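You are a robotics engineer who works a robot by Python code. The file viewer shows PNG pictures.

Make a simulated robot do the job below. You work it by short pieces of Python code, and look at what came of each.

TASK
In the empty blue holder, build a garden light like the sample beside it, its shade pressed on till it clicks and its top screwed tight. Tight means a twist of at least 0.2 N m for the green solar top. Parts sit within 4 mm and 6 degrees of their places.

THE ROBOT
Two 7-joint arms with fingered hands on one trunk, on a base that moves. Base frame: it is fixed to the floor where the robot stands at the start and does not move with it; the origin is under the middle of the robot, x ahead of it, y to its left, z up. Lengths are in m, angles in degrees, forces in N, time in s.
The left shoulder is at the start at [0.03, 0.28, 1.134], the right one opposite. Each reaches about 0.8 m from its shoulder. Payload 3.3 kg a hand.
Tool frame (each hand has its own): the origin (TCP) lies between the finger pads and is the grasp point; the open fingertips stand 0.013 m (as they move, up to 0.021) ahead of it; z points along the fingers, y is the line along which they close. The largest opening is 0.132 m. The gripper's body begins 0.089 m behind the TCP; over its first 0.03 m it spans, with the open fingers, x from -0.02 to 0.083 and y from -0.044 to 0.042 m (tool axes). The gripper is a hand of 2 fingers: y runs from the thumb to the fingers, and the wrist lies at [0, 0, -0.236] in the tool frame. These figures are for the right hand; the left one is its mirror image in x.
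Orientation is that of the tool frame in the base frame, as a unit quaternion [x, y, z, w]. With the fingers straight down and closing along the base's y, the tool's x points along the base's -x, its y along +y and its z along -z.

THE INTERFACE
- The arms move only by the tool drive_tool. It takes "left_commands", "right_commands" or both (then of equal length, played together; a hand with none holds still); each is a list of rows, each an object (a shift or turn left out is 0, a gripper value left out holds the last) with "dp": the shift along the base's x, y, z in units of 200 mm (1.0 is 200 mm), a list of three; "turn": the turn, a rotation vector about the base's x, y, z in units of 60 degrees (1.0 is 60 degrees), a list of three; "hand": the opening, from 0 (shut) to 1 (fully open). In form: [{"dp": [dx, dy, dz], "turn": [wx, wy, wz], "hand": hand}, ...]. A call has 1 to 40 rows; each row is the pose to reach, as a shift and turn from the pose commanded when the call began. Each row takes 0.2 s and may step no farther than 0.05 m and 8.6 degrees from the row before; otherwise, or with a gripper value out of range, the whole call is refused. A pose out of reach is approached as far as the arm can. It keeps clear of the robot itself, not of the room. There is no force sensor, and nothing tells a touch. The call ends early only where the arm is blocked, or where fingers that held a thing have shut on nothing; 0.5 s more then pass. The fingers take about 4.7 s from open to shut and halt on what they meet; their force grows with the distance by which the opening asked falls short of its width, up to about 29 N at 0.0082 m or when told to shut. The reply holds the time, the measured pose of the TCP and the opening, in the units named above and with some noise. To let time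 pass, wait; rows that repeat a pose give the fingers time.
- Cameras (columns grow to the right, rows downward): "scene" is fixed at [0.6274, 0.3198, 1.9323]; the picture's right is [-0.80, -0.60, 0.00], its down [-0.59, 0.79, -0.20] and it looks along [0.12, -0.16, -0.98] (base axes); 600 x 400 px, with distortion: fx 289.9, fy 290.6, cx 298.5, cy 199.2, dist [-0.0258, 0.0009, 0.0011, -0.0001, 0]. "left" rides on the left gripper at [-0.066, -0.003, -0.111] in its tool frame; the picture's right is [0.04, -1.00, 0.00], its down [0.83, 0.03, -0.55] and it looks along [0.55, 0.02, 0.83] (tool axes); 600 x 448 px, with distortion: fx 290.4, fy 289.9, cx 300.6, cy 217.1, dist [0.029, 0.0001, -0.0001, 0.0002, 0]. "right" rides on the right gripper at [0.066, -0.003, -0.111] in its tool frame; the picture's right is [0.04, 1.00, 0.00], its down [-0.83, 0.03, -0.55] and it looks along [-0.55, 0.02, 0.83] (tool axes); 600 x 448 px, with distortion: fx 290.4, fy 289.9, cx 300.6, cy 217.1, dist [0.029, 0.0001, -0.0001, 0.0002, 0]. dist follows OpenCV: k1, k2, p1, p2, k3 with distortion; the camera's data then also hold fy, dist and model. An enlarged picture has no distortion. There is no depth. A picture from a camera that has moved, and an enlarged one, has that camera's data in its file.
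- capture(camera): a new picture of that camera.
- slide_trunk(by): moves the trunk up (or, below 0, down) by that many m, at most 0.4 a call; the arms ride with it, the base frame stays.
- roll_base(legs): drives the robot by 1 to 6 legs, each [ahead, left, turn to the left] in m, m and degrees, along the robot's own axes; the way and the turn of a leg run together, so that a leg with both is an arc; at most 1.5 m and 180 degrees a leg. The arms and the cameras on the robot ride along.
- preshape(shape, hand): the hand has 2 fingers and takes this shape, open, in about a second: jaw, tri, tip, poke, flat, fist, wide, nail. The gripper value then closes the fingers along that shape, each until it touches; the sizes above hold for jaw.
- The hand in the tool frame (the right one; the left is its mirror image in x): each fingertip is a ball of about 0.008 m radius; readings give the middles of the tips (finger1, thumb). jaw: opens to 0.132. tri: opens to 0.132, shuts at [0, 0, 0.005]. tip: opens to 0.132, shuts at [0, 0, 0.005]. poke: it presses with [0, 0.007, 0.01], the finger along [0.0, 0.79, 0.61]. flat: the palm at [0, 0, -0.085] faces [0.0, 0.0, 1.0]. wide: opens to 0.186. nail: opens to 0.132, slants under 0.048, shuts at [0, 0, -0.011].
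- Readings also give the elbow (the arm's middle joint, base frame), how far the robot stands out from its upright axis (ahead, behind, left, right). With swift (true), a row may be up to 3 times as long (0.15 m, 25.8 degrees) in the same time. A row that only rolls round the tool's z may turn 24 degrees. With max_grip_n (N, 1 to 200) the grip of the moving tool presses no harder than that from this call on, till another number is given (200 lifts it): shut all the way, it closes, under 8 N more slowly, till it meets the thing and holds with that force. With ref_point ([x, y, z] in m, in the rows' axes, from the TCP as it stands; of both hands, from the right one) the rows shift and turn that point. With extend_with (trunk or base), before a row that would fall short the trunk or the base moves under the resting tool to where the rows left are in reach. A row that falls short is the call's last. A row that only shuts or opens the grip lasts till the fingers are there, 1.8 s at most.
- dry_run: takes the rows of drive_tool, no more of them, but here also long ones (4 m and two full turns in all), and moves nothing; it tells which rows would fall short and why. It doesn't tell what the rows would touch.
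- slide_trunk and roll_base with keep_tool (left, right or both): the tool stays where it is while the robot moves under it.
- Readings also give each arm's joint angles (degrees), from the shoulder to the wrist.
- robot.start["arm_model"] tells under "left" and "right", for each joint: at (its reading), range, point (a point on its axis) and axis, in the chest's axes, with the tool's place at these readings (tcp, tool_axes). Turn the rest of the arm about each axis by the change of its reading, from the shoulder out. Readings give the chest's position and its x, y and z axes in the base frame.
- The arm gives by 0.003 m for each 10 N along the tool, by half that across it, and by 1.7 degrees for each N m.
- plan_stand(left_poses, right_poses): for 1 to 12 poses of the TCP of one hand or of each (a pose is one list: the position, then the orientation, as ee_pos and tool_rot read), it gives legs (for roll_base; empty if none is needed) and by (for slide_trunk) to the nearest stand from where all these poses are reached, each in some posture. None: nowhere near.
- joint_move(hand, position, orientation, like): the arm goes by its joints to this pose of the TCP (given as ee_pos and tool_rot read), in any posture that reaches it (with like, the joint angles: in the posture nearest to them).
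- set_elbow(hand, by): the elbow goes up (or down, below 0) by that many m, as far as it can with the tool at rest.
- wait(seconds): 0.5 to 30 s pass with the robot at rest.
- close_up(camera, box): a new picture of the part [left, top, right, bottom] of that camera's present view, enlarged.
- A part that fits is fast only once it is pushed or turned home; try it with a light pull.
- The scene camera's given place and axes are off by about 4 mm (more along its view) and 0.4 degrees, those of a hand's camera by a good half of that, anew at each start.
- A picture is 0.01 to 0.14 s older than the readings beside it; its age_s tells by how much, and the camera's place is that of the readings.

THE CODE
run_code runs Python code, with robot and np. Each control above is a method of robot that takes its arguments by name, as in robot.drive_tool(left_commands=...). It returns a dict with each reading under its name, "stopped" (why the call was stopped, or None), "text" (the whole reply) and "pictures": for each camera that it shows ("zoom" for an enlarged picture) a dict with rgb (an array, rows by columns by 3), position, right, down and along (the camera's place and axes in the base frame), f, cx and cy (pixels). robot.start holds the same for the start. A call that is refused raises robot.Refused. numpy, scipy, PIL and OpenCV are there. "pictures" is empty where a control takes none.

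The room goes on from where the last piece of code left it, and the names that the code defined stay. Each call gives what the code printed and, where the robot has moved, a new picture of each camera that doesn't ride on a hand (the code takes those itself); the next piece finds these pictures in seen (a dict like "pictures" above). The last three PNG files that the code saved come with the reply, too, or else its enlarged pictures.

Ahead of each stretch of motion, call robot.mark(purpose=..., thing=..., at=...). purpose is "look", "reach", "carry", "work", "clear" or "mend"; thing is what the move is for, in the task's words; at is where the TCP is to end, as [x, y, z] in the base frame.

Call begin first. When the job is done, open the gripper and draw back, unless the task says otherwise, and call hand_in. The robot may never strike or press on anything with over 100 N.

Request:
begin()

```text
The code runs in /workdir/runs/start0.
time_s: 0.0
left_ee_pos: [0.372, 0.1722, 1.0053]
left_tool_rot: [0.0, 1.0, 0.001, -0.001]
left_gripper_width: 0.1319
left_shape: jaw
left_fingertips: [[-0.0004, 0.0738, 0.0049], [0.0003, -0.075, 0.0045]]
left_joint angles: [130.9, 19.6, -102.9, 101.4, -83.7, 35.1, -100.3]
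left_elbow: [0.2547, 0.3524, 1.3065]
right_ee_pos: [0.3783, -0.156, 0.9635]
right_tool_rot: [0.0, 1.0, 0.0, -0.001]
right_gripper_width: 0.1319
right_shape: jaw
right_fingertips: [[-0.0001, 0.0739, 0.0052], [0.0001, -0.0745, 0.0046]]
right_joint angles: [123.7, 17.2, -102.4, 101.2, -81.5, 28.4, 82.8]
right_elbow: [0.277, -0.3388, 1.2765]
trunk travel left (down, up): [-0.415, 0.346]
robot x, y, heading: [0.0003, -0.0011, 0.2]
stands out: [0.463, 0.28, 0.411, 0.398]
chest position: [0.0145, -0.0003, 1.1342]
chest axes: [[0.9988, 0.0, -0.0496], [0.0, 1.0, -0.0001], [0.0496, 0.0001, 0.9988]]
at 0 s; pictures: scene
```

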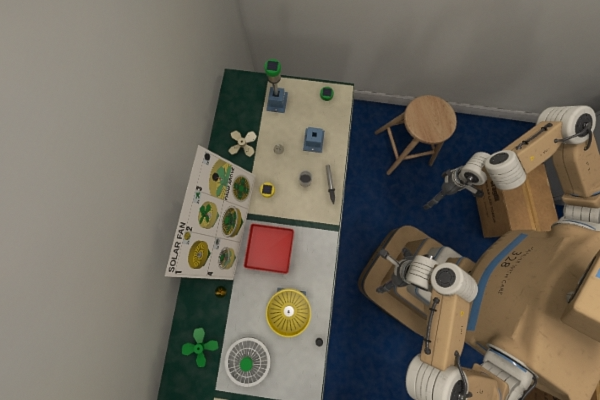

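```python
print(robot.start.keys())
print(robot.start['arm_model'])
from PIL import Image
r=robot.close_up(camera="scene", box=[240,50,360,210])
print(r['text'])
z=r['pictures']['zoom']
print({k:v for k,v in z.items() if k!='rgb'}, z['rgb'].shape)
Image.fromarray(z['rgb']).save('a.png')
r2=robot.close_up(camera="scene", box=[250,52,350,122])
Image.fromarray(r2['pictures']['zoom']['rgb']).save('b.png')
r3=robot.close_up(camera="scene", box=[250,120,350,210])
Image.fromarray(r3['pictures']['zoom']['rgb']).save('c.png')
```

```text
dict_keys(['stopped', 'text', 'time_s', 'left_ee_pos', 'left_tool_rot', 'left_gripper_width', 'left_shape', 'left_fingertips', 'left_joint angles', 'left_elbow', 'right_ee_pos', 'right_tool_rot', 'right_gripper_width', 'right_shape', 'right_fingertips', 'right_joint angles', 'right_elbow', 'trunk travel left (down, up)', 'robot x, y, heading', 'stands out', 'chest position', 'chest axes', 'pictures', 'arm_model'])
{'left': {'at': [130.85, 19.59, -102.92, 101.41, -83.69, 35.06, -100.34], 'range': [[-66.0, 170.0], [-23.0, 147.0], [-147.0, 147.0], [2.0, 144.0], [-84.0, 84.0], [-115.0, 115.0], [-172.0, 172.0]], 'point': [[0.0154, 0.2141, 0.0008], [0.0154, 0.2801, 0.0008], [0.0774, 0.3094, 0.0549], [0.2333, 0.3518, 0.1824], [0.3038, 0.1646, 0.1846], [0.3467, 0.1719, 0.1288], [0.3496, 0.1719, 0.0739]], 'axis': [[0.0, -1.0, -0.0001], [-0.6572, -0.0001, 0.7537], [-0.7101, -0.3352, -0.6192], [0.584, 0.2107, -0.7839], [-0.7739, -0.147, -0.616], [-0.1793, 0.9837, -0.0094], [-0.0527, 0.0, 0.9986]], 'slides': [False, False, False, False, False, False, False], 'tcp': [0.3592, 0.1719, -0.1072], 'tool_axes': [[-0.9986, -0.0001, -0.0527], [-0.0001, 1.0, 0.0], [0.0527, 0.0, -0.9986]]}, 'right': {'at': [123.75, 17.23, -102.43, 101.19, -81.53, 28.38, 82.84], 'range':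 [[-66.0, 170.0], [-23.0, 147.0], [-147.0, 147.0], [2.0, 144.0], [-84.0, 84.0], [-115.0, 115.0], [-172.0, 172.0]], 'point': [[0.0154, -0.2142, 0.0008], [0.0154, -0.2803, 0.0008], [0.0846, -0.3062, 0.0474], [0.2563, -0.3402, 0.1557], [0.3198, -0.1507, 0.1467], [0.3563, -0.155, 0.0863], [0.3592, -0.155, 0.0313]], 'axis': [[0.0, -1.0, -0.0001], [0.5589, 0.0001, -0.8293], [0.792, -0.2963, 0.5337], [-0.4929, 0.2055, 0.8455], [0.8469, -0.1097, 0.5204], [0.1249, 0.9922, 0.0058], [0.0523, -0.0007, -0.9986]], 'slides': [False, False, False, False, False, False, False], 'tcp': [0.3687, -0.1551, -0.1498], 'tool_axes': [[-0.9986, 0.0004, -0.0523], [0.0004, 1.0, -0.0007], [0.0523, -0.0007, -0.9986]]}}
2.46 times; it has an f, cx and cy of its own
{'position': array([0.6274, 0.3198, 1.9323]), 'right': array([-0.802 , -0.5973,  0.    ]), 'down': array([-0.5856,  0.7862, -0.1973]), 'along': array([ 0.1179, -0.1582, -0.9803]), 'f': 712.3, 'cx': 296.1, 'cy': 369.2, 'age_s': 0.112} (396, 600, 3)
at 0 s; pictures: a.png, b.png, c.png
```

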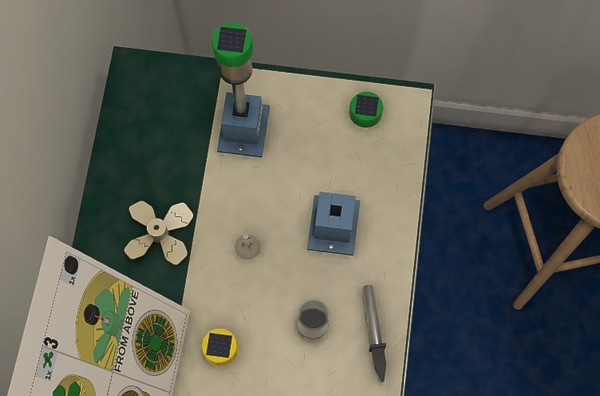

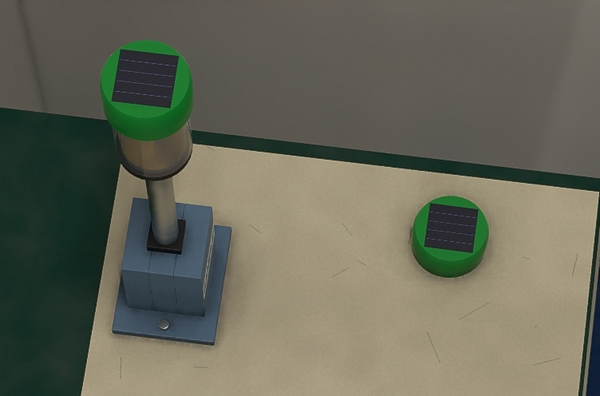

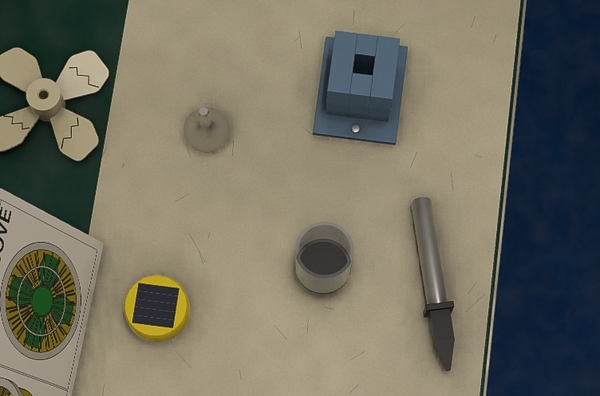

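```python
import cv2
def zoom(cam, box, name=None):
    r=robot.close_up(camera=cam, box=box)
    z=r['pictures']['zoom']
    if name: Image.fromarray(z['rgb']).save(name)
    return z
def avgzoom(cam, box, n=4):
    zs=[zoom(cam,box) for i in range(n)]
    z=dict(zs[0]); z['rgb']=np.mean([q['rgb'] for q in zs],0).astype(np.uint8)
    return z
def crop(z,box,s,name=None):
    im=Image.fromarray(z['rgb']).crop(box); im=im.resize((int(im.width*s),int(im.height*s)),Image.LANCZOS)
    if name: im.save(name)
    return im
zs=avgzoom('scene',[245,56,305,116]); Image.fromarray(zs['rgb']).resize((1200,792),Image.LANCZOS).save('a.png')
zr=avgzoom('scene',[265,120,335,166]); Image.fromarray(zr['rgb']).resize((1200,792),Image.LANCZOS).save('b.png')
zk=avgzoom('scene',[280,160,350,206]); Image.fromarray(zk['rgb']).resize((1200,792),Image.LANCZOS).save('c.png')
for z in (zs,zr,zk): print({k:v for k,v in z.items() if k!='rgb'}, z['rgb'].shape)
```

```text
{'position': array([0.6274, 0.3198, 1.9323]), 'right': array([-0.802 , -0.5973,  0.    ]), 'down': array([-0.5856,  0.7862, -0.1973]), 'along': array([ 0.1179, -0.1582, -0.9803]), 'f': 1886.6, 'cx': 454.2, 'cy': 937.6, 'age_s': 0.112} (396, 600, 3)
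{'position': array([0.6274, 0.3198, 1.9323]), 'right': array([-0.802 , -0.5973,  0.    ]), 'down': array([-0.5856,  0.7862, -0.1973]), 'along': array([ 0.1179, -0.1582, -0.9803]), 'f': 2476.8, 'cx': 286.9, 'cy': 678.2, 'age_s': 0.112} (396, 600, 3)
{'position': array([0.6274, 0.3198, 1.9323]), 'right': array([-0.802 , -0.5973,  0.    ]), 'down': array([-0.5856,  0.7862, -0.1973]), 'along': array([ 0.1179, -0.1582, -0.9803]), 'f': 2482.8, 'cx': 158.3, 'cy': 336.5, 'age_s': 0.112} (396, 600, 3)
at 0 s; pictures: a.png, b.png, c.png
```

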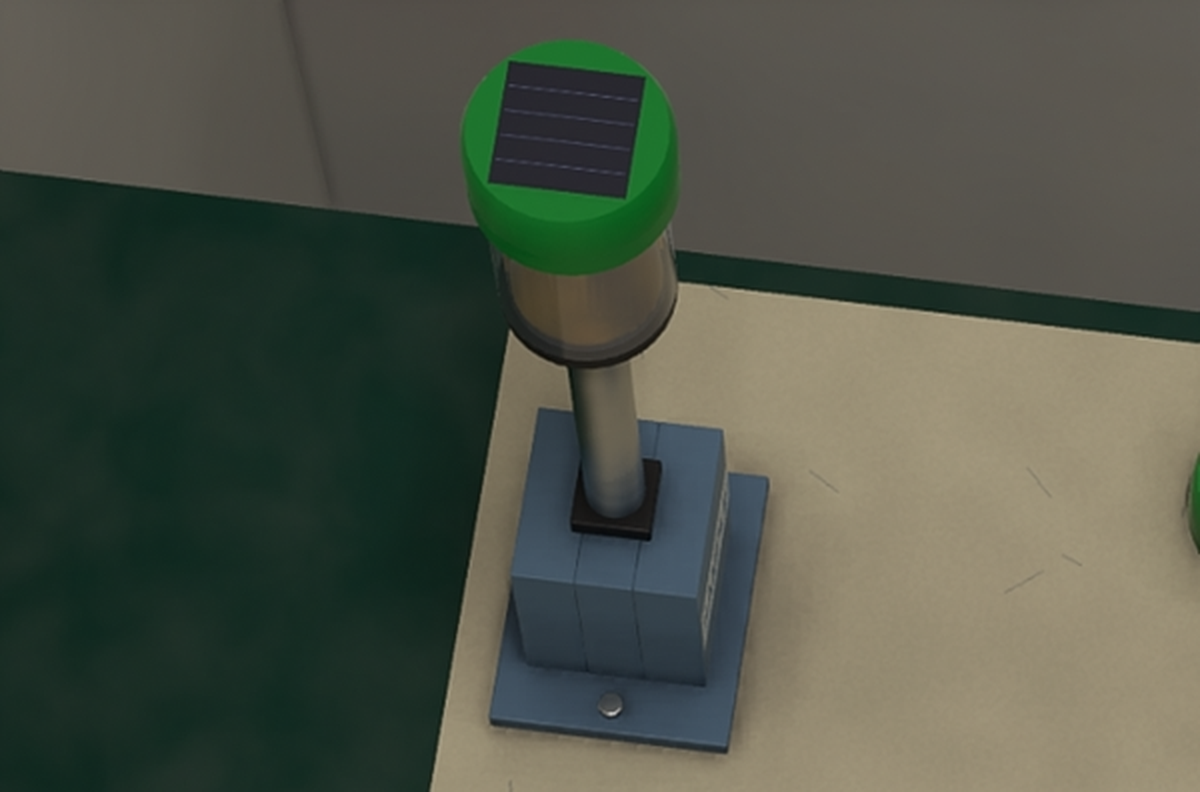

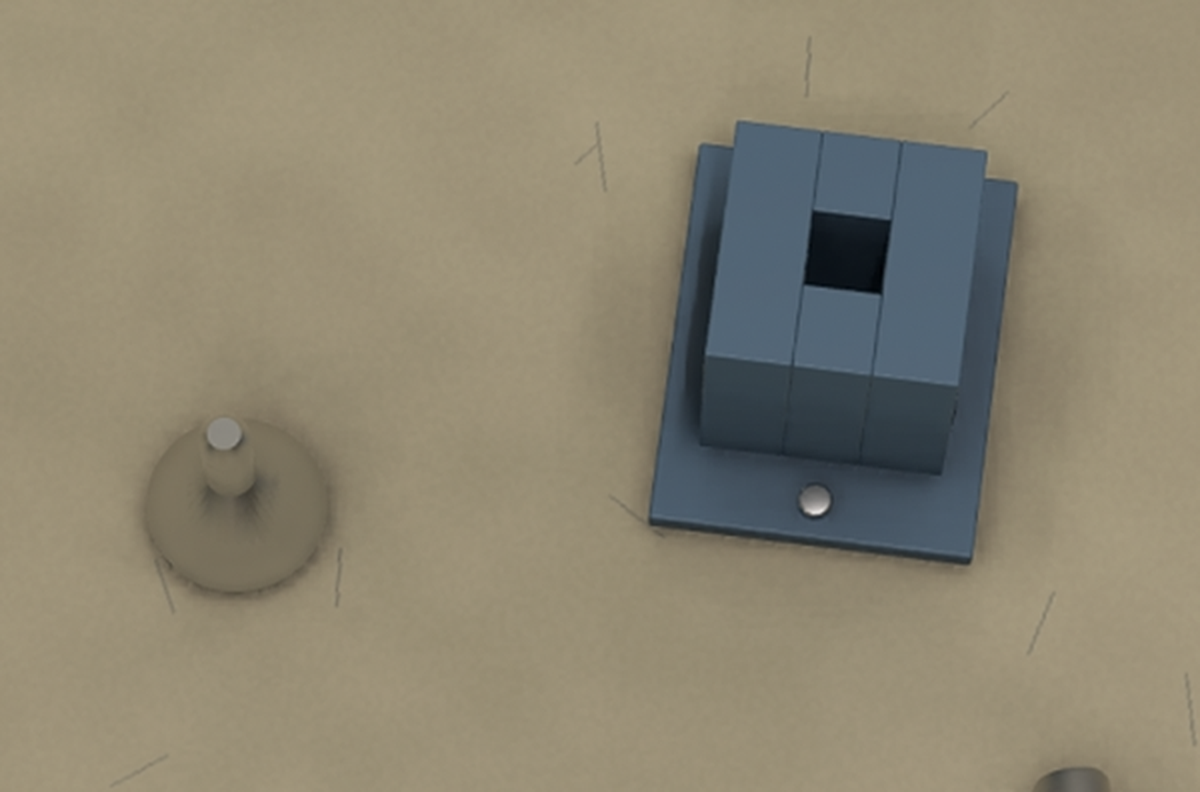

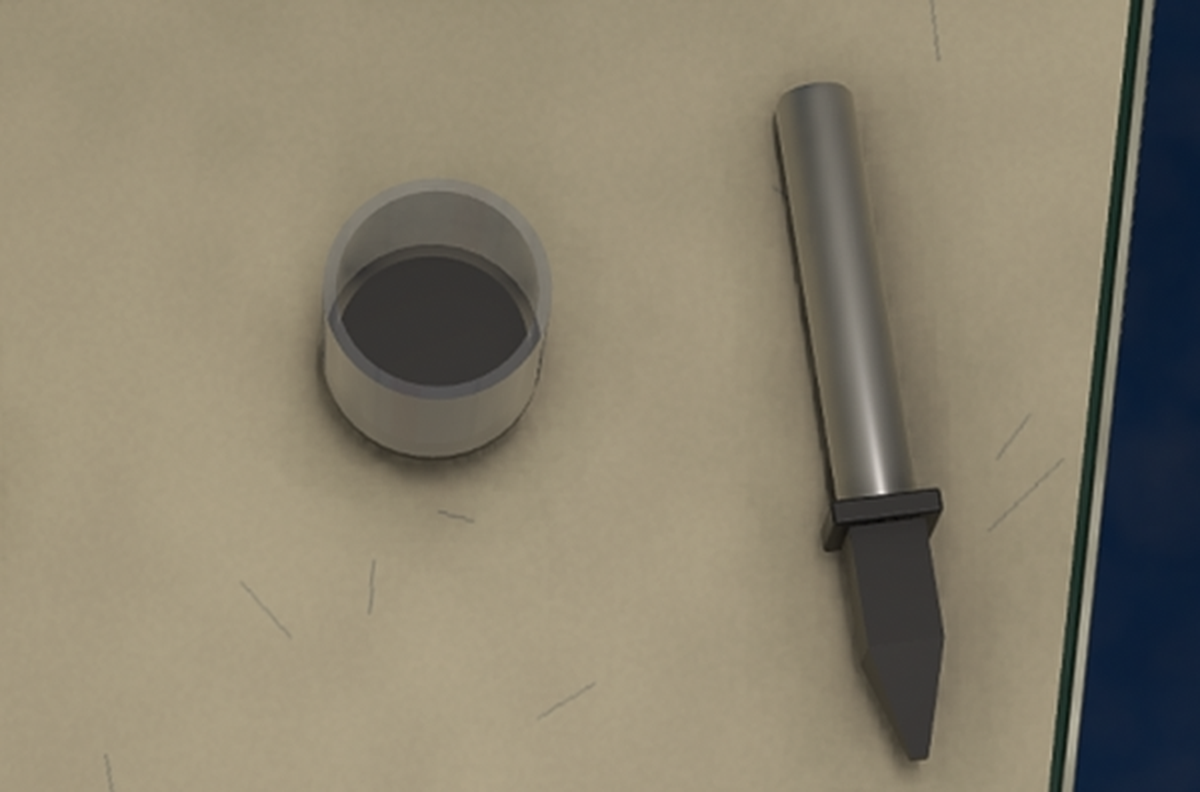

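```python
def cap(cam,name=None):
    r=robot.capture(camera=cam); z=r['pictures'][cam]
    if name: Image.fromarray(z['rgb']).save(name)
    return z
L0=cap('left','a.png'); R0=cap('right','b.png'); S0=cap('scene')
Image.fromarray(S0['rgb']).resize((1500,1000),Image.LANCZOS).save('c.png')
for z in (L0,R0,S0): print({k:v for k,v in z.items() if k!='rgb'}, z['rgb'].shape)
```

```text
{'position': array([0.4379, 0.1694, 1.1174]), 'right': array([-4.090e-02, -9.992e-01,  7.000e-04]), 'down': array([-0.8322,  0.0344,  0.5535]), 'along': array([-0.553 ,  0.022 , -0.8328]), 'f': 290.4, 'cx': 300.6, 'cy': 217.1, 'fy': 289.9, 'dist': array([ 0.029 ,  0.0001, -0.0001,  0.0002,  0.    ]), 'model': 'radial', 'age_s': 0.107} (448, 600, 3)
{'position': array([ 0.3131, -0.1593,  1.0758]), 'right': array([-0.0421,  0.9991, -0.0011]), 'down': array([0.8332, 0.0357, 0.5517]), 'along': array([ 0.5513,  0.0224, -0.834 ]), 'f': 290.4, 'cx': 300.6, 'cy': 217.1, 'fy': 289.9, 'dist': array([ 0.029 ,  0.0001, -0.0001,  0.0002,  0.    ]), 'model': 'radial', 'age_s': 0.101} (448, 600, 3)
{'position': array([0.6274, 0.3198, 1.9323]), 'right': array([-0.802 , -0.5973,  0.    ]), 'down': array([-0.5856,  0.7862, -0.1973]), 'along': array([ 0.1179, -0.1582, -0.9803]), 'f': 289.9, 'cx': 298.5, 'cy': 199.2, 'fy': 290.6, 'dist': array([-0.0258,  0.0009,  0.0011, -0.0001,  0.    ]), 'model': 'radial', 'age_s': 0.112} (400, 600, 3)
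at 0 s; pictures: a.png, b.png, c.png
```

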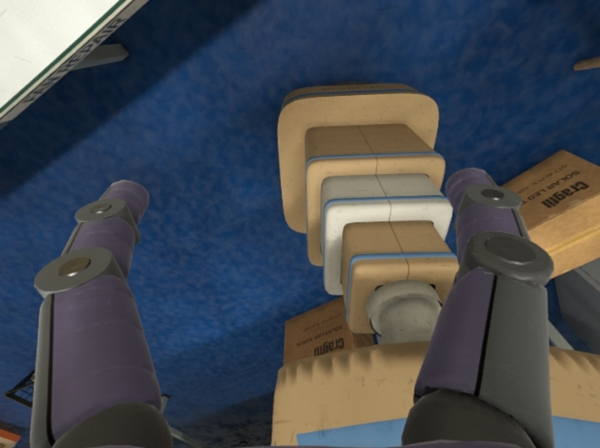

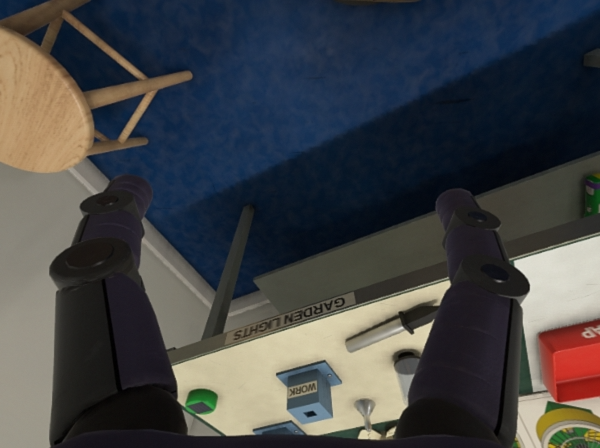

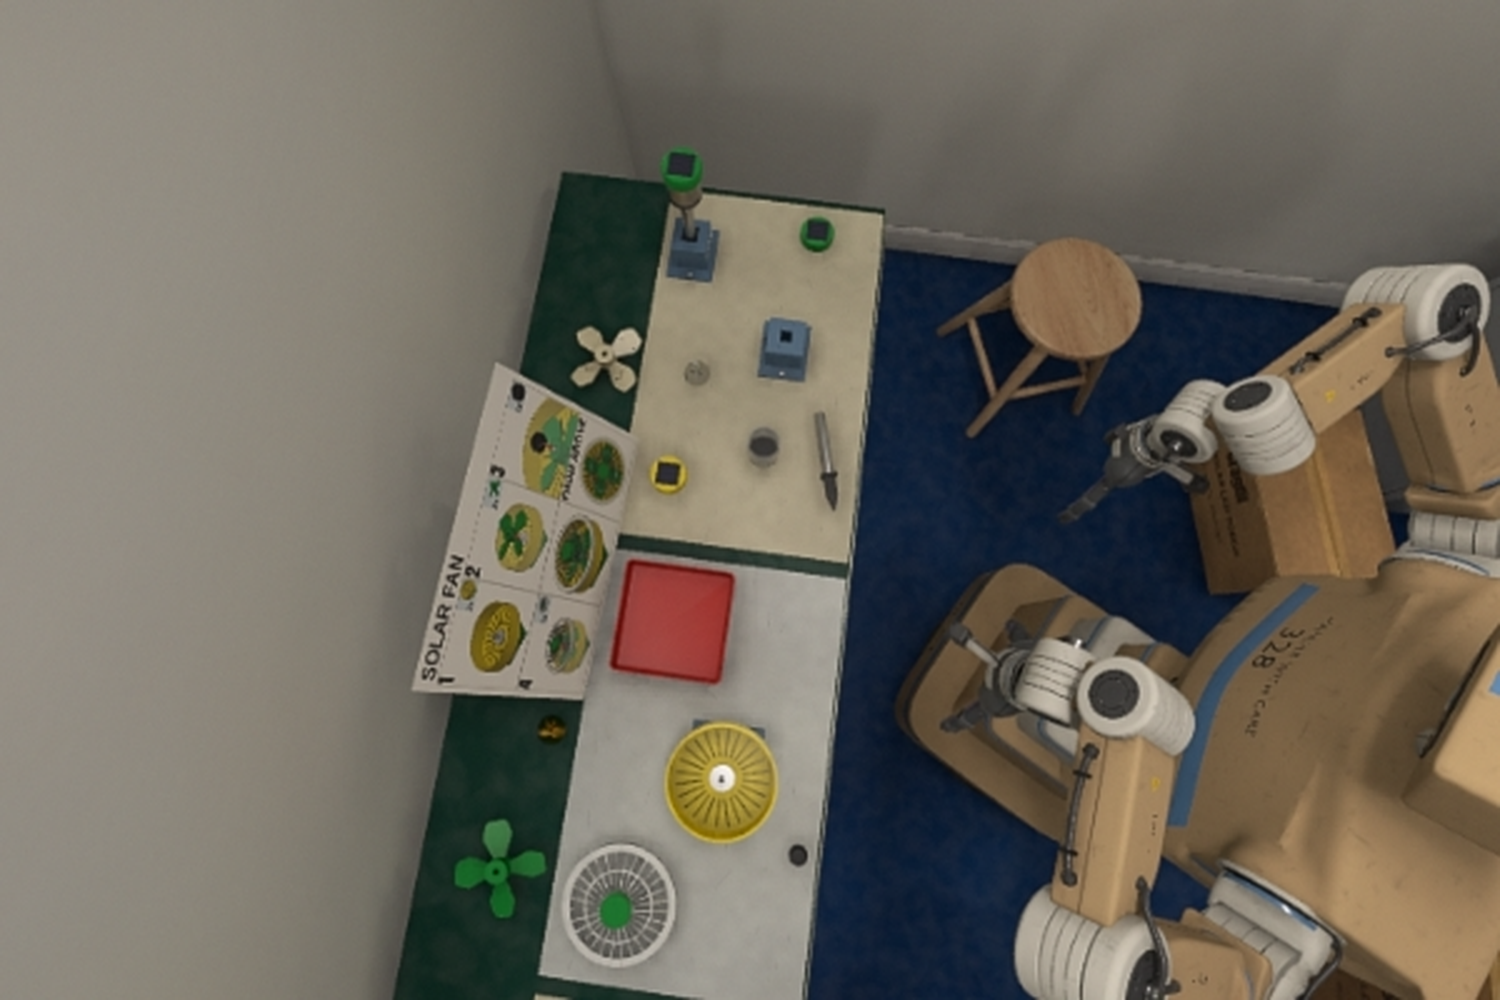

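```python
Rz1=avgzoom('right',[255,345,395,445]); Image.fromarray(Rz1['rgb']).resize((1200,896),Image.LANCZOS).save('a.png')
Rz2=avgzoom('right',[330,290,450,380]); Image.fromarray(Rz2['rgb']).resize((1200,896),Image.LANCZOS).save('b.png')
Rz3=avgzoom('right',[160,340,280,440]); Image.fromarray(Rz3['rgb']).resize((1200,896),Image.LANCZOS).save('c.png')
for z in (Rz1,Rz2,Rz3): print({k:v for k,v in z.items() if k!='rgb'}, z['rgb'].shape)
```

```text
{'position': array([ 0.3131, -0.1593,  1.0758]), 'right': array([-0.0421,  0.9991, -0.0011]), 'down': array([0.8332, 0.0357, 0.5517]), 'along': array([ 0.5513,  0.0224, -0.834 ]), 'f': 1254.3, 'cx': 195.7, 'cy': -535.5, 'age_s': 0.101} (447, 600, 3)
{'position': array([ 0.3131, -0.1593,  1.0758]), 'right': array([-0.0421,  0.9991, -0.0011]), 'down': array([0.8332, 0.0357, 0.5517]), 'along': array([ 0.5513,  0.0224, -0.834 ]), 'f': 1452.2, 'cx': -142.8, 'cy': -361.7, 'age_s': 0.101} (447, 600, 3)
{'position': array([ 0.3131, -0.1593,  1.0758]), 'right': array([-0.0421,  0.9991, -0.0011]), 'down': array([0.8332, 0.0357, 0.5517]), 'along': array([ 0.5513,  0.0224, -0.834 ]), 'f': 1325.2, 'cx': 663.4, 'cy': -555.6, 'age_s': 0.101} (447, 600, 3)
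at 0 s; pictures: a.png, b.png, c.png
```

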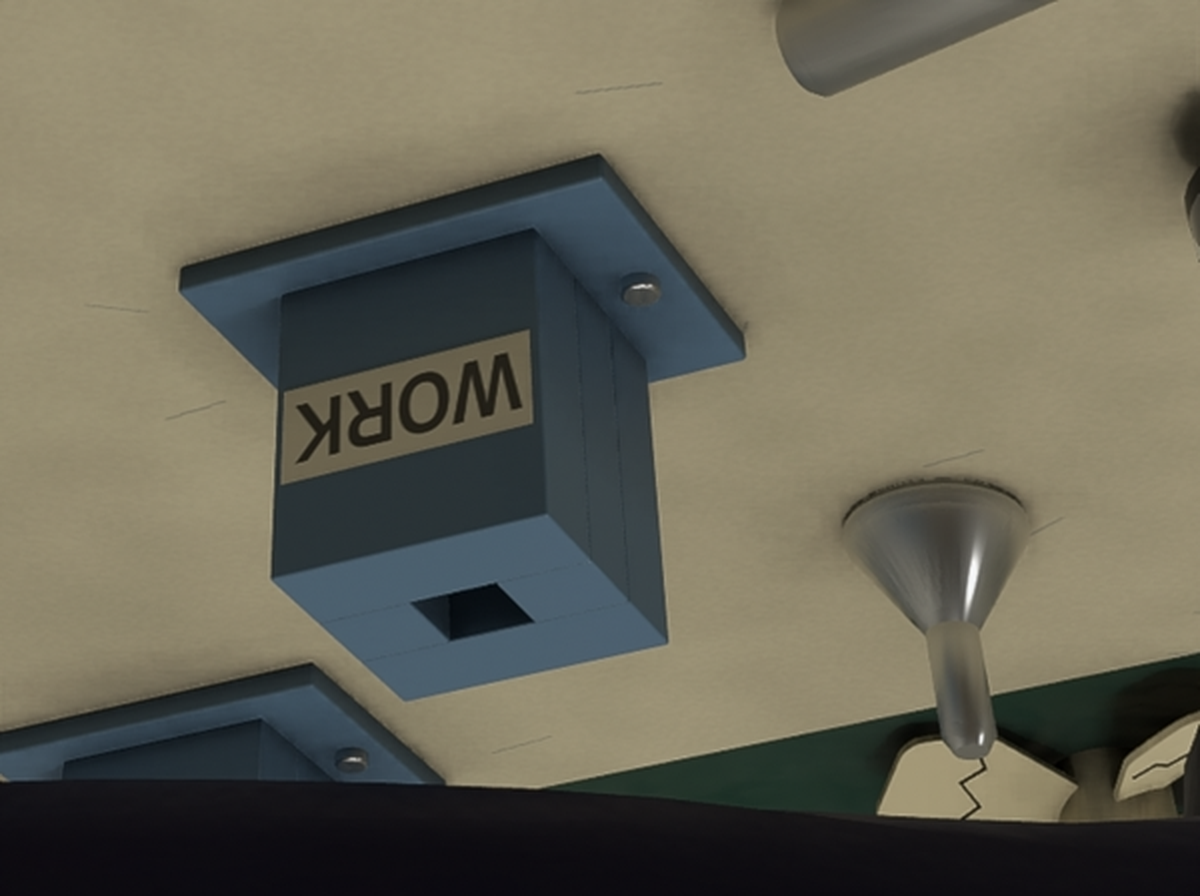

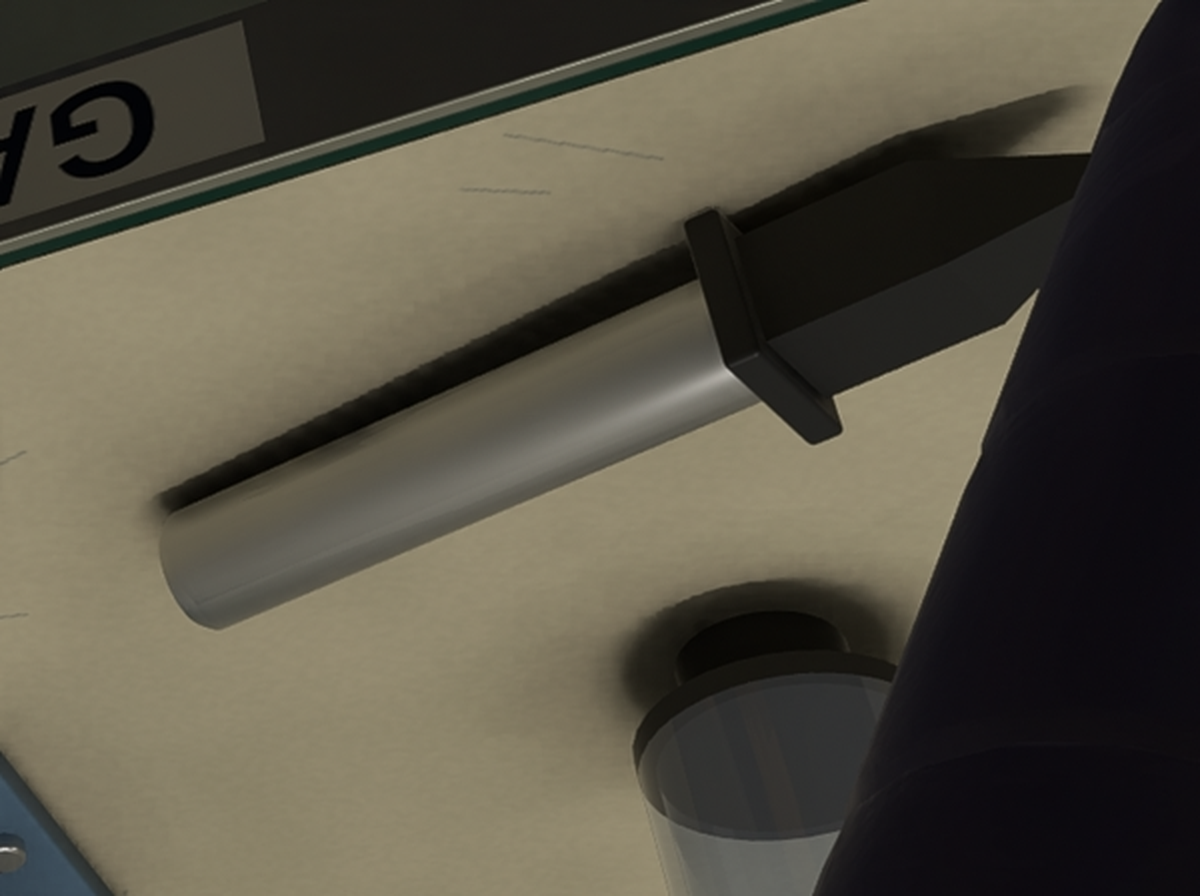

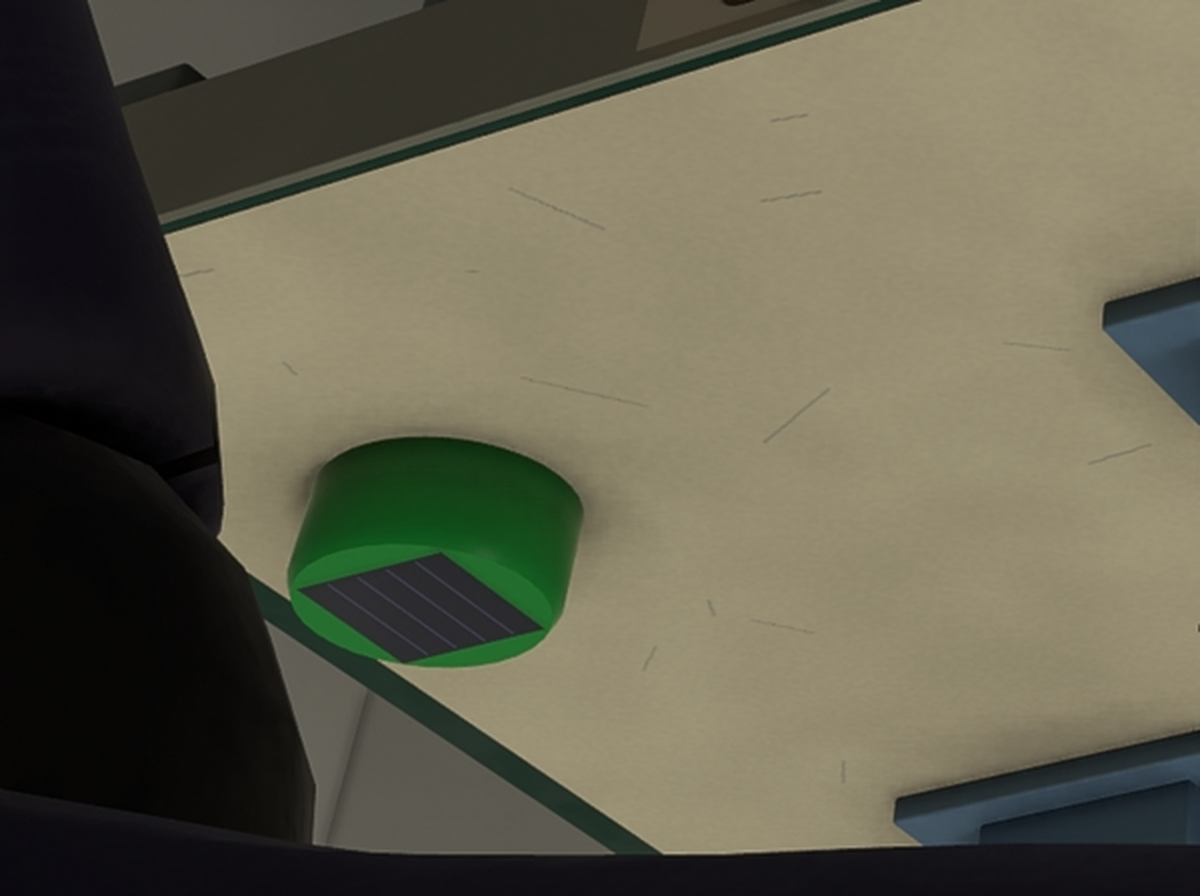

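```python
np.set_printoptions(precision=4,suppress=True,linewidth=150)
from scipy.spatial.transform import Rotation as Rot, Slerp
def ray(z,u,v,s=1):
    u=(u+0.5)/s-0.5; v=(v+0.5)/s-0.5
    if 'dist' in z:
        K=np.array([[z['f'],0,z['cx']],[0,z['fy'],z['cy']],[0,0,1]])
        x,y=cv2.undistortPoints(np.array([[[u,v]]],float),K,np.array(z['dist']))[0,0]
    else: x=(u-z['cx'])/z['f']; y=(v-z['cy'])/z['f']
    d=np.array(z['along'])+x*np.array(z['right'])+y*np.array(z['down'])
    return np.array(z['position']),d/np.linalg.norm(d)
def proj(z,P,s=1):
    P=np.atleast_2d(P)-z['position']
    x=P@z['right']/(P@z['along']); y=P@z['down']/(P@z['along'])
    fy=z['f']
    if 'dist' in z:
        k1,k2,p1,p2,k3=z['dist']; r2=x*x+y*y; c=1+k1*r2+k2*r2*r2
        x,y=x*c+2*p1*x*y+p2*(r2+2*x*x), y*c+p1*(r2+2*y*y)+2*p2*x*y; fy=z['fy']
    return (np.stack([x*z['f']+z['cx'],y*fy+z['cy']],1)+0.5)*s-0.5
def tri(*rays):
    A=np.zeros((3,3));b=np.zeros(3)
    for o,d in rays:
        M=np.eye(3)-np.outer(d,d);A+=M;b+=M@o
    p=np.linalg.solve(A,b)
    return p,[round(float(np.linalg.norm(np.cross(p-o,d))),4) for o,d in rays]
def onz(r,h):
    o,d=r; return o+d*(h-o[2])/d[2]
pairs={'tFL':((958,385),(548,514)),'tFR':((987,151),(272,577)),'tBL':((706,355),(667,642)),'tBR':((738,121),(405,700)),
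'pFL':((972,558),(603,174)),'pFR':((1018,182),(180,288)),'pBL':((650,520),(745,357)),'bolt':((815,499),(642,294)),'refl':((224,433),(971,748)),
'hFL':((881,294),(497,583)),'hFR':((891,219),(412,602)),'hBL':((804,285),(535,622)),'hBR':((813,210),(450,641)),
'scr1':((1054,593),(661,83)),'scr2':((1032,653),(577,93)),'scr3':((1008,92),(87,305)),'scr4':((810,37),(167,418))}
T={}
for k,(a,b) in pairs.items():
    T[k],e=tri(ray(zr,*a,2),ray(Rz1,*b,2)); print(k,T[k],e)
for a,b in [('tFL','tFR'),('tFL','tBL'),('tBL','tBR'),('tFR','tBR'),('hFL','hFR'),('hFL','hBL'),('pFL','pFR'),('pFL','pBL')]:
    d=T[b]-T[a]; print(a,b,np.linalg.norm(d),np.degrees(np.arctan2(d[1],d[0])))
# collar
for k,(a,b) in {'c1':((938,490),(728,364)),'c2':((941,508),(762,346)),'c3':((832,501),(813,444)),'c4':((835,520),(842,431))}.items():
    T[k],e=tri(ray(zk,*a,2),ray(Rz2,*b,2)); print(k,T[k],e)
```

```text
tFL [ 0.8273 -0.1025  0.8404] [0.0061, 0.0061]
tFR [ 0.8559 -0.1547  0.8401] [0.0062, 0.0062]
tBL [ 0.8795 -0.0738  0.8402] [0.0066, 0.0066]
tBR [ 0.9079 -0.1258  0.8404] [0.0066, 0.0066]
pFL [ 0.8089 -0.0896  0.7834] [0.0061, 0.0061]
pFR [ 0.8567 -0.1769  0.7835] [0.0062, 0.0062]
pBL [ 0.8784 -0.0511  0.7837] [0.007, 0.007]
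bolt [ 0.8481 -0.0779  0.7869] [0.0062, 0.0062]
refl [0.9632 0.0054 0.8261] [0.0067, 0.0067]
hFL [ 0.8551 -0.1103  0.8406] [0.0063, 0.0063]
hFR [ 0.8641 -0.1268  0.8406] [0.0061, 0.0061]
hBL [ 0.8711 -0.1014  0.8407] [0.0065, 0.0065]
hBR [ 0.8804 -0.118   0.8406] [0.0065, 0.0065]
scr1 [ 0.7847 -0.0868  0.7824] [0.0017, 0.0017]
scr2 [ 0.7869 -0.0893  0.7751] [0.014, 0.014]
scr3 [ 0.8737 -0.1975  0.7785] [0.0065, 0.0065]
scr4 [ 0.9225 -0.1801  0.7783] [0.0067, 0.0067]
tFL tFR 0.059524266488146856 -61.32738035788586
tFL tBL 0.059553310637474426 28.813326205933382
tBL tBR 0.05928137344331735 -61.37797296137518
tFR tBR 0.05950259188734679 29.04691665744218
hFL hFR 0.018821152599478776 -61.437575540539235
hFL hBL 0.018245321309282816 28.999146554203584
pFL pFR 0.0994405812543213 -61.30512357201679
pFL pBL 0.07943112211512643 28.998645172322398
c1 [0.6761 0.011  0.8036] [0.0056, 0.0056]
c2 [0.6726 0.0147 0.8033] [0.0049, 0.0049]
c3 [0.6944 0.0282 0.8039] [0.0055, 0.0055]
c4 [0.6911 0.0317 0.8039] [0.0054, 0.0054]
at 0 s; pictures: none, as the robot has not moved
```

```python
th=np.radians(28.9); n=np.array([np.cos(th),np.sin(th),0]); t=np.array([-np.sin(th),np.cos(th),0]); ez=np.array([0,0,1.])
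B=np.stack([n,t,ez],1)
def b_(p): return B.T@p
ZT=0.778
for k,(u,v,h) in {'edge1':(885,210,ZT),'edge2':(850,575,ZT),'edge3':(812,990,ZT),'backcorner':(562,172,ZT),'green':(817,230,ZT+.028),'yellow':(668,472,ZT+.028),'shade':(764,446,ZT+.04),
 'stool_seat':(1076,298,.6),'stool_seat45':(1076,298,.45),'stoolfoot1':(970,434,0),'stoolfoot2':(940,332,0),'stoolfoot3':(1078,412,0),'wall1':(890,250,0),'wall2':(1340,306,0),'baseFR':(1020,565,.25),'baseFL':(895,705,.25),'box':(1208,592,0),
 'poster1':(497,363,1.05),'poster2':(636,437,ZT),'fanblade':(605,355,ZT+.02),'red1':(735,572,ZT+.04)}.items():
    p=onz(ray(S0,u,v,2.5),h); print(k,p,b_(p))
print('sample')
for u,v in [(540,408),(723,430),(700,598),(512,573)]:
    p=onz(ray(zs,u,v,2),.8404); print(p,b_(p))
print('stool from right cam')
for u,v in [(190,76),(146,141)]:
    p=onz(ray(R0,u,v),0); print(p,b_(p))
print('leg', b_(onz(ray(R0,248,207),0)), b_(onz(ray(R0,586,60),0)))
print('shelf', [b_(onz(ray(R0,255,278),h)) for h in (0.15,0.2,0.25,0.3)])
print('stake top end', tri(ray(zk,813,104,2),ray(Rz2,193,572,2)))
print('stake tip', onz(ray(zk,918,759,2),ZT+.014))
print('refl', b_(T['refl']))
print(b_((T['hFL']+T['hBR'])/2))
```

```text
edge1 [ 0.8816 -0.4321  0.778 ] [ 0.563  -0.8044  0.778 ]
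edge2 [0.5609 0.1346 0.778 ] [ 0.5561 -0.1533  0.778 ]
edge3 [0.2602 0.6557 0.778 ] [0.5447 0.4483 0.778 ]
backcorner [ 1.3918 -0.1482  0.778 ] [ 1.1468 -0.8024  0.778 ]
green [ 0.9475 -0.3117  0.806 ] [ 0.6789 -0.7308  0.806 ]
yellow [0.8901 0.1785 0.806 ] [ 0.8655 -0.2739  0.806 ]
shade [0.7908 0.0553 0.818 ] [ 0.719  -0.3338  0.818 ]
stool_seat [ 0.5038 -0.6173  0.6   ] [ 0.1427 -0.7839  0.6   ]
stool_seat45 [ 0.4899 -0.7228  0.45  ] [ 0.0796 -0.8696  0.45  ]
stoolfoot1 [ 0.4725 -0.509   0.    ] [ 0.1676 -0.6739  0.    ]
stoolfoot2 [ 0.707  -0.7119  0.    ] [ 0.2749 -0.9649  0.    ]
stoolfoot3 [ 0.2635 -0.7455  0.    ] [-0.1296 -0.78    0.    ]
wall1 [ 0.9672 -0.8393  0.    ] [ 0.4412 -1.2022  0.    ]
wall2 [-0.1916 -1.4954  0.    ] [-0.8904 -1.2166  0.    ]
baseFR [ 0.2249 -0.2063  0.25  ] [ 0.0972 -0.2893  0.25  ]
baseFL [0.2818 0.2276 0.25  ] [0.3567 0.063  0.25  ]
box [-0.2823 -0.5268  0.    ] [-0.5017 -0.3247  0.    ]
poster1 [1.1005 0.2272 1.05  ] [ 1.0732 -0.3329  1.05  ]
poster2 [0.9756 0.1598 0.778 ] [ 0.9314 -0.3316  0.778 ]
fanblade [1.0994 0.0825 0.798 ] [ 1.0023 -0.4591  0.798 ]
red1 [0.7078 0.2429 0.818 ] [ 0.737  -0.1294  0.818 ]
sample
[ 1.1399 -0.1704  0.8404] [ 0.9156 -0.7     0.8404]
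[ 1.0882 -0.1992  0.8404] [ 0.8564 -0.7003  0.8404]
[ 1.0584 -0.148   0.8404] [ 0.8551 -0.6411  0.8404]
[ 1.1115 -0.1193  0.8404] [ 0.9155 -0.6416  0.8404]
stool from right cam
[ 0.4756 -0.5227  0.    ] [ 0.1637 -0.6874  0.    ]
[ 0.7062 -0.725   0.    ] [ 0.2679 -0.976   0.    ]
leg [ 0.6849 -0.79    0.    ] [0.7006 0.4726 0.    ]
shelf [array([ 0.945 , -0.8902,  0.15  ]), array([ 0.9046, -0.8578,  0.2   ]), array([ 0.8642, -0.8255,  0.25  ]), array([ 0.8238, -0.7931,  0.3   ])]
stake top end (array([ 0.7558, -0.0549,  0.7876]), [0.0068, 0.0068])
stake tip [0.6399 0.0683 0.792 ]
refl [ 0.8458 -0.4608  0.8261]
[ 0.7045 -0.5193  0.8406]
at 0 s; pictures: none, as the robot has not moved
```

```python
sc=np.mean([onz(ray(zs,u,v,2),.8404) for u,v in [(540,408),(723,430),(700,598),(512,573)]],0)
p,e=tri(ray(zs,568,129,2),(sc,ez)); print('sample top',p,e)
ztop=p[2]
print('cap dia',np.linalg.norm(onz(ray(zs,462,130,2),ztop)-onz(ray(zs,673,135,2),ztop)))
print('panel',[np.linalg.norm(onz(ray(zs,*a,2),ztop)-onz(ray(zs,*b,2),ztop)) for a,b in [((510,61),(646,77)),((646,77),(626,198))]])
def circ(c,r,ax=ez,N=90):
    ax=np.array(ax,float); a=np.cross(ax,[1,0,0.01]); a/=np.linalg.norm(a); b=np.cross(ax,a)
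    q=np.linspace(0,2*np.pi,N); return np.array(c)+r*(np.outer(np.cos(q),a)+np.outer(np.sin(q),b))
def draw(z,curves,name,s=2,cols=None,gain=1):
    im=np.array(Image.fromarray(np.clip(z['rgb']*float(gain),0,255).astype(np.uint8)).resize((int(z['rgb'].shape[1]*s),int(z['rgb'].shape[0]*s)),Image.LANCZOS))
    C=[(255,0,0),(0,255,255),(255,255,0),(255,0,255),(0,255,0),(255,128,0)]
    for i,c in enumerate(curves):
        q=proj(z,c,s); col=C[i%6] if cols is None else cols[i]
        if len(q)==1: cv2.circle(im,tuple(np.round(q[0]).astype(int)),4,col,1,cv2.LINE_AA)
        else: cv2.polylines(im,[np.round(q*16).astype(np.int32)],False,col,1,cv2.LINE_AA,4)
    Image.fromarray(im).save(name)
def at(c,h): return np.array([c[0],c[1],h])
draw(zs,[circ(at(sc,ztop),.03),circ(at(sc,ztop-.026),.03),circ(at(sc,.953),.027),circ(at(sc,.8455),.011)],'a.png')
c=onz(ray(zk,438,289,2),ZT+.07); print(c)
draw(zk,[circ(c,.026),circ(at(c,ZT+.02),.026)],'b.png')

AM=robot.start['arm_model']
def fk_chest(hand,q):
    m=AM[hand]; R=np.eye(3); p=np.zeros(3); ax=[];pts=[]
    for i in range(7):
        a=R@np.array(m['axis'][i]); a/=np.linalg.norm(a); o=R@np.array(m['point'][i])+p
        ax.append(a);pts.append(o)
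        Ri=Rot.from_rotvec(a*np.radians(q[i]-m['at'][i])).as_matrix()
        R=Ri@R; p=Ri@(p-o)+o
    return R@np.array(m['tcp'])+p, R@np.array(m['tool_axes']).T, np.array(ax), np.array(pts)
def ik_chest(hand,P,R,q0,it=80,center=0.05):
    rg=np.array(AM[hand]['range']); mid=rg.mean(1); hw=(rg[:,1]-rg[:,0])/2
    q=np.array(q0,float)
    for k in range(it):
        p,Rq,ax,pts=fk_chest(hand,q)
        e=np.r_[P-p,0.3*Rot.from_matrix(R@Rq.T).as_rotvec()]
        J=np.vstack([np.cross(ax,p-pts).T,0.3*ax.T])
        Ji=J.T@np.linalg.inv(J@J.T+1e-4*np.eye(6))
        u=(q-mid)/hw; g=-u**5*center*4*(k<it-8)
        dq=Ji@e+(np.eye(7)-Ji@J)@g
        dq*=min(1,0.3/(np.abs(dq).max()+1e-9))
        q=np.clip(q+np.degrees(dq),rg[:,0],rg[:,1])
    p,Rq,ax,pts=fk_chest(hand,q)
    err=np.linalg.norm(np.r_[P-p,0.3*Rot.from_matrix(R@Rq.T).as_rotvec()])
    return q,err,np.min(np.minimum(q-rg[:,0],rg[:,1]-q)),pts[3]
for h in ('left','right'):
    p,R,ax,pts=fk_chest(h,[0,0,0,2,0,0,0]); print(h,p,R,pts,ax,sep='\n')
```

```text
sample top [ 1.0995 -0.1592  1.0228] [0.0, 0.0]
cap dia 0.05724788005872805
panel [np.float64(0.037416158754938214), np.float64(0.03719175353987722)]
[0.7889 0.0573 0.848 ]
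left
[ 0.0363  0.2801 -0.7961]
[[-0.      0.9992  0.0389]
 [ 1.      0.      0.0001]
 [ 0.0001  0.0389 -0.9992]]
[[ 0.0154  0.2141  0.0008]
 [ 0.0154  0.2801  0.0008]
 [ 0.0158  0.2801 -0.0865]
 [ 0.0449  0.2801 -0.2903]
 [ 0.0242  0.2801 -0.4893]
 [ 0.0271  0.2801 -0.56  ]
 [ 0.0292  0.2801 -0.6149]]
[[ 0.     -1.     -0.0001]
 [ 1.     -0.      0.0041]
 [-0.0041 -0.0001  1.    ]
 [-0.     -1.     -0.    ]
 [ 0.9992  0.      0.039 ]
 [-0.     -1.     -0.    ]
 [-0.0389 -0.0001  0.9992]]
right
[ 0.0362 -0.2803 -0.7962]
[[-0.0001  0.9992  0.0388]
 [ 1.      0.0001  0.    ]
 [ 0.      0.0388 -0.9992]]
[[ 0.0154 -0.2142  0.0008]
 [ 0.0154 -0.2803  0.0008]
 [ 0.0157 -0.2803 -0.0866]
 [ 0.0449 -0.2803 -0.2903]
 [ 0.0243 -0.2803 -0.4893]
 [ 0.0271 -0.2802 -0.56  ]
 [ 0.0292 -0.2803 -0.615 ]]
[[ 0.     -1.     -0.0001]
 [-1.      0.     -0.004 ]
 [ 0.004   0.     -1.    ]
 [-0.     -1.     -0.    ]
 [-0.9992 -0.     -0.0388]
 [ 0.0001 -1.     -0.0001]
 [ 0.0388  0.     -0.9992]]
at 0 s; pictures: a.png, b.png
```

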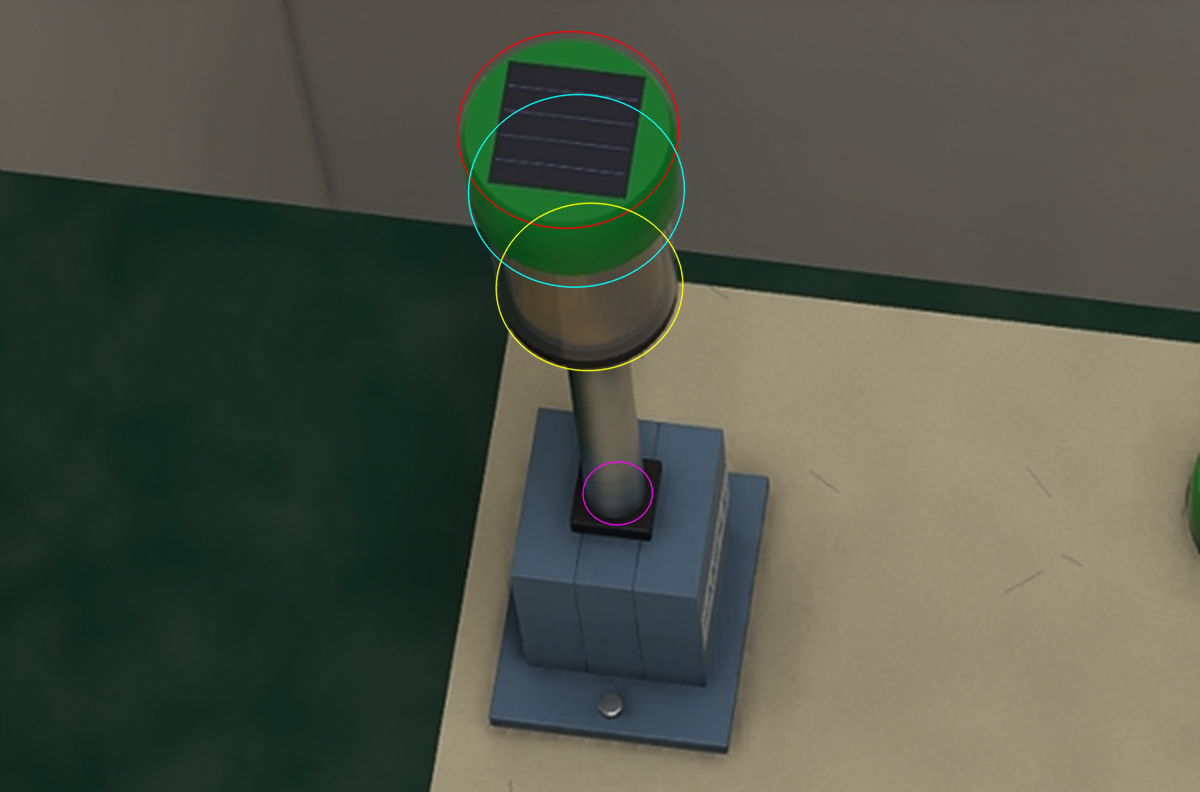

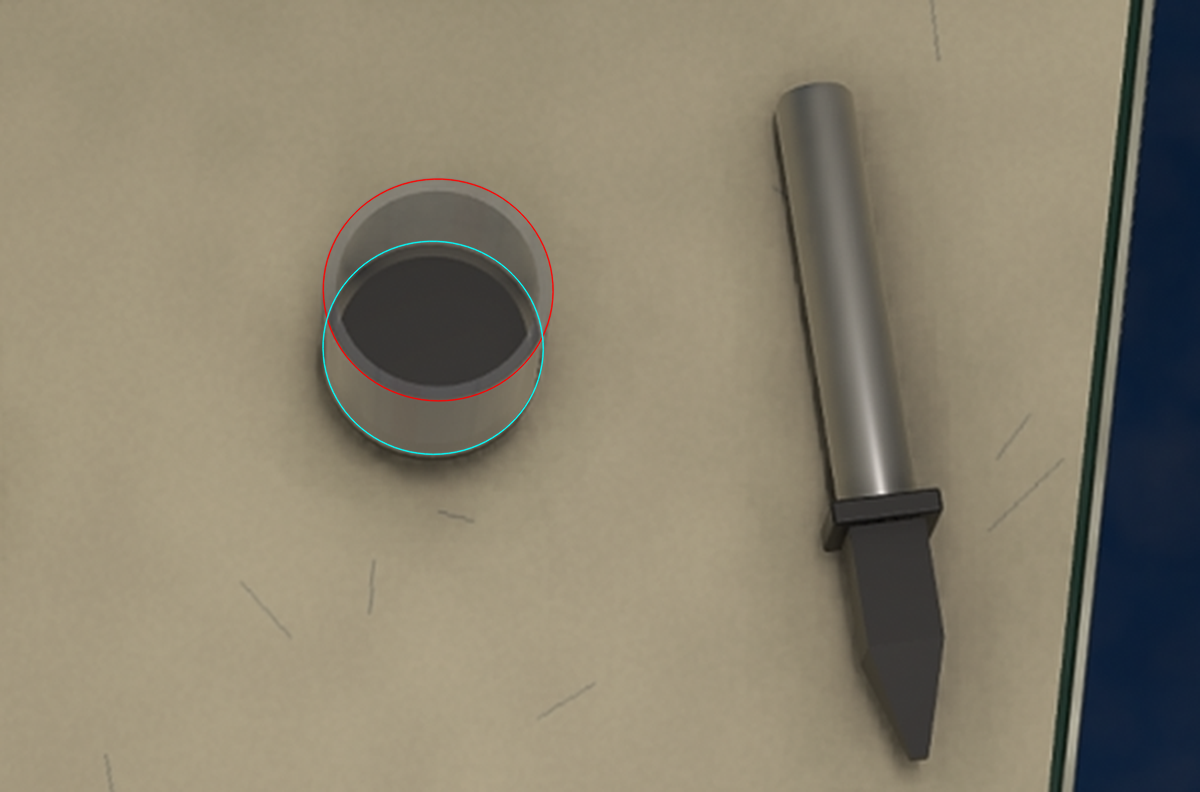

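```python
import time, itertools
def Rz(a): return Rot.from_euler('z',a,degrees=True).as_matrix()
def Ry(a): return Rot.from_euler('y',a,degrees=True).as_matrix()
def Rx(a): return Rot.from_euler('x',a,degrees=True).as_matrix()
def down(xhead): # tool x heading
    x=np.array([np.cos(np.radians(xhead)),np.sin(np.radians(xhead)),0]); z=-ez; return np.stack([x,np.cross(z,x),z],1)
def side(zhead): # horizontal, tool x up
    z=np.array([np.cos(np.radians(zhead)),np.sin(np.radians(zhead)),0]); return np.stack([ez,np.cross(z,ez),z],1)
H=np.array([0.7045,-0.519,0])
tilt=20
poses={'stakeG':('right',[0.622,-0.36,0.79],down(-76)@Ry(-tilt)),
 'insN':('right',at(H,.90),side(0)@Ry(-tilt)),'insT':('right',at(H,.90),side(90)@Ry(-tilt)),
 'greenG':('right',[0.679,-0.731,0.795],down(-90)),'screw':('right',at(H,1.05),down(-90)),
 'RshadeG':('right',[0.719,-0.334,0.83],down(-90)),'RreflG':('right',[0.846,-0.461,0.82],down(-90)),
 'LshadeG':('left',[0.719,-0.334,0.83],down(-90)),'LreflG':('left',[0.846,-0.461,0.82],down(-90)),'Lplace':('left',at(H,1.05),down(-90))}
print((down(-76)@Ry(-tilt))[:,2],(side(0)@Ry(-tilt))[:,2])
print(list(poses))
t0=time.time()
for (bn,bt,hd) in [(0.2,-0.36,0),(0.25,-0.36,0),(0.22,-0.33,-15),(0.2,-0.28,-29)]:
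  for cz in (1.134,1.25,1.35,1.45):
    C=Rz(hd)@Ry(2.84); c=np.array([bn,bt,cz])+Rz(hd)@[0.0145,0,0]
    out=[]
    for k,(h,P,R) in poses.items():
        best=-99
        for q0 in ([123,17,-102,101,-81,28,0],[40,40,-40,90,-30,0,0]):
            q,err,m,el=ik_chest(h,C.T@(np.array(P)-c),C.T@R,q0,it=50)
            best=max(best,m if err<0.002 else -err*1000)
        out.append(int(best))
    print(bn,bt,hd,cz,out)
print(time.time()-t0)
```

```text
[-0.0827  0.3319 -0.9397] [ 0.9397  0.     -0.342 ]
['stakeG', 'insN', 'insT', 'greenG', 'screw', 'RshadeG', 'RreflG', 'LshadeG', 'LreflG', 'Lplace']
0.2 -0.36 0 1.134 [23, 19, 26, 11, -80, -99, -99, -99, -99, -99]
0.2 -0.36 0 1.25 [16, 27, 21, 17, 13, -99, -99, -99, -99, -99]
0.2 -0.36 0 1.35 [-86, 22, -43, -59, 13, -99, -99, -99, -99, -99]
0.2 -0.36 0 1.45 [-99, 10, -95, -99, 16, -99, -99, -99, -99, -99]
0.25 -0.36 0 1.134 [24, 13, 25, 11, 11, -77, -99, 0, -99, -99]
0.25 -0.36 0 1.25 [25, 28, 29, 18, 14, -99, -99, -40, -99, -99]
0.25 -0.36 0 1.35 [12, 24, -8, 26, 15, -99, -99, -99, -99, -99]
0.25 -0.36 0 1.45 [-99, 14, -69, -99, 15, -99, -99, -99, -99, -99]
0.22 -0.33 -15 1.134 [4, 26, -2, 1, -99, -99, -99, 13, -99, -99]
0.22 -0.33 -15 1.25 [-49, 25, -41, -99, -80, -99, -99, 15, -99, -99]
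0.22 -0.33 -15 1.35 [-99, 20, -83, -99, -71, -99, -99, -99, -99, -99]
0.22 -0.33 -15 1.45 [-99, -4, -99, -99, -99, -99, -99, -99, -99, -99]
0.2 -0.28 -29 1.134 [-99, 21, -93, -99, -99, -99, -99, 13, -99, -99]
0.2 -0.28 -29 1.25 [-99, 20, -99, -99, -99, -99, -99, 14, -99, -99]
0.2 -0.28 -29 1.35 [-99, 12, -99, -99, -99, -99, -99, 13, -99, -99]
0.2 -0.28 -29 1.45 [-99, -50, -99, -99, -99, -99, -99, -99, -99, -99]
6.214716911315918
at 0 s; pictures: none, as the robot has not moved
```

```python
zb=avgzoom('scene',[350,215,530,335]); Image.fromarray(zb['rgb']).resize((1200,792),Image.LANCZOS).save('a.png')
Image.fromarray(L0['rgb']).resize((1200,896),Image.LANCZOS).save('b.png')
Image.fromarray(np.clip((R0['rgb']/255.)**0.6*255,0,255).astype(np.uint8)).resize((1200,896),Image.LANCZOS).save('c.png')
```

```text
at 0 s; pictures: a.png, b.png, c.png
```

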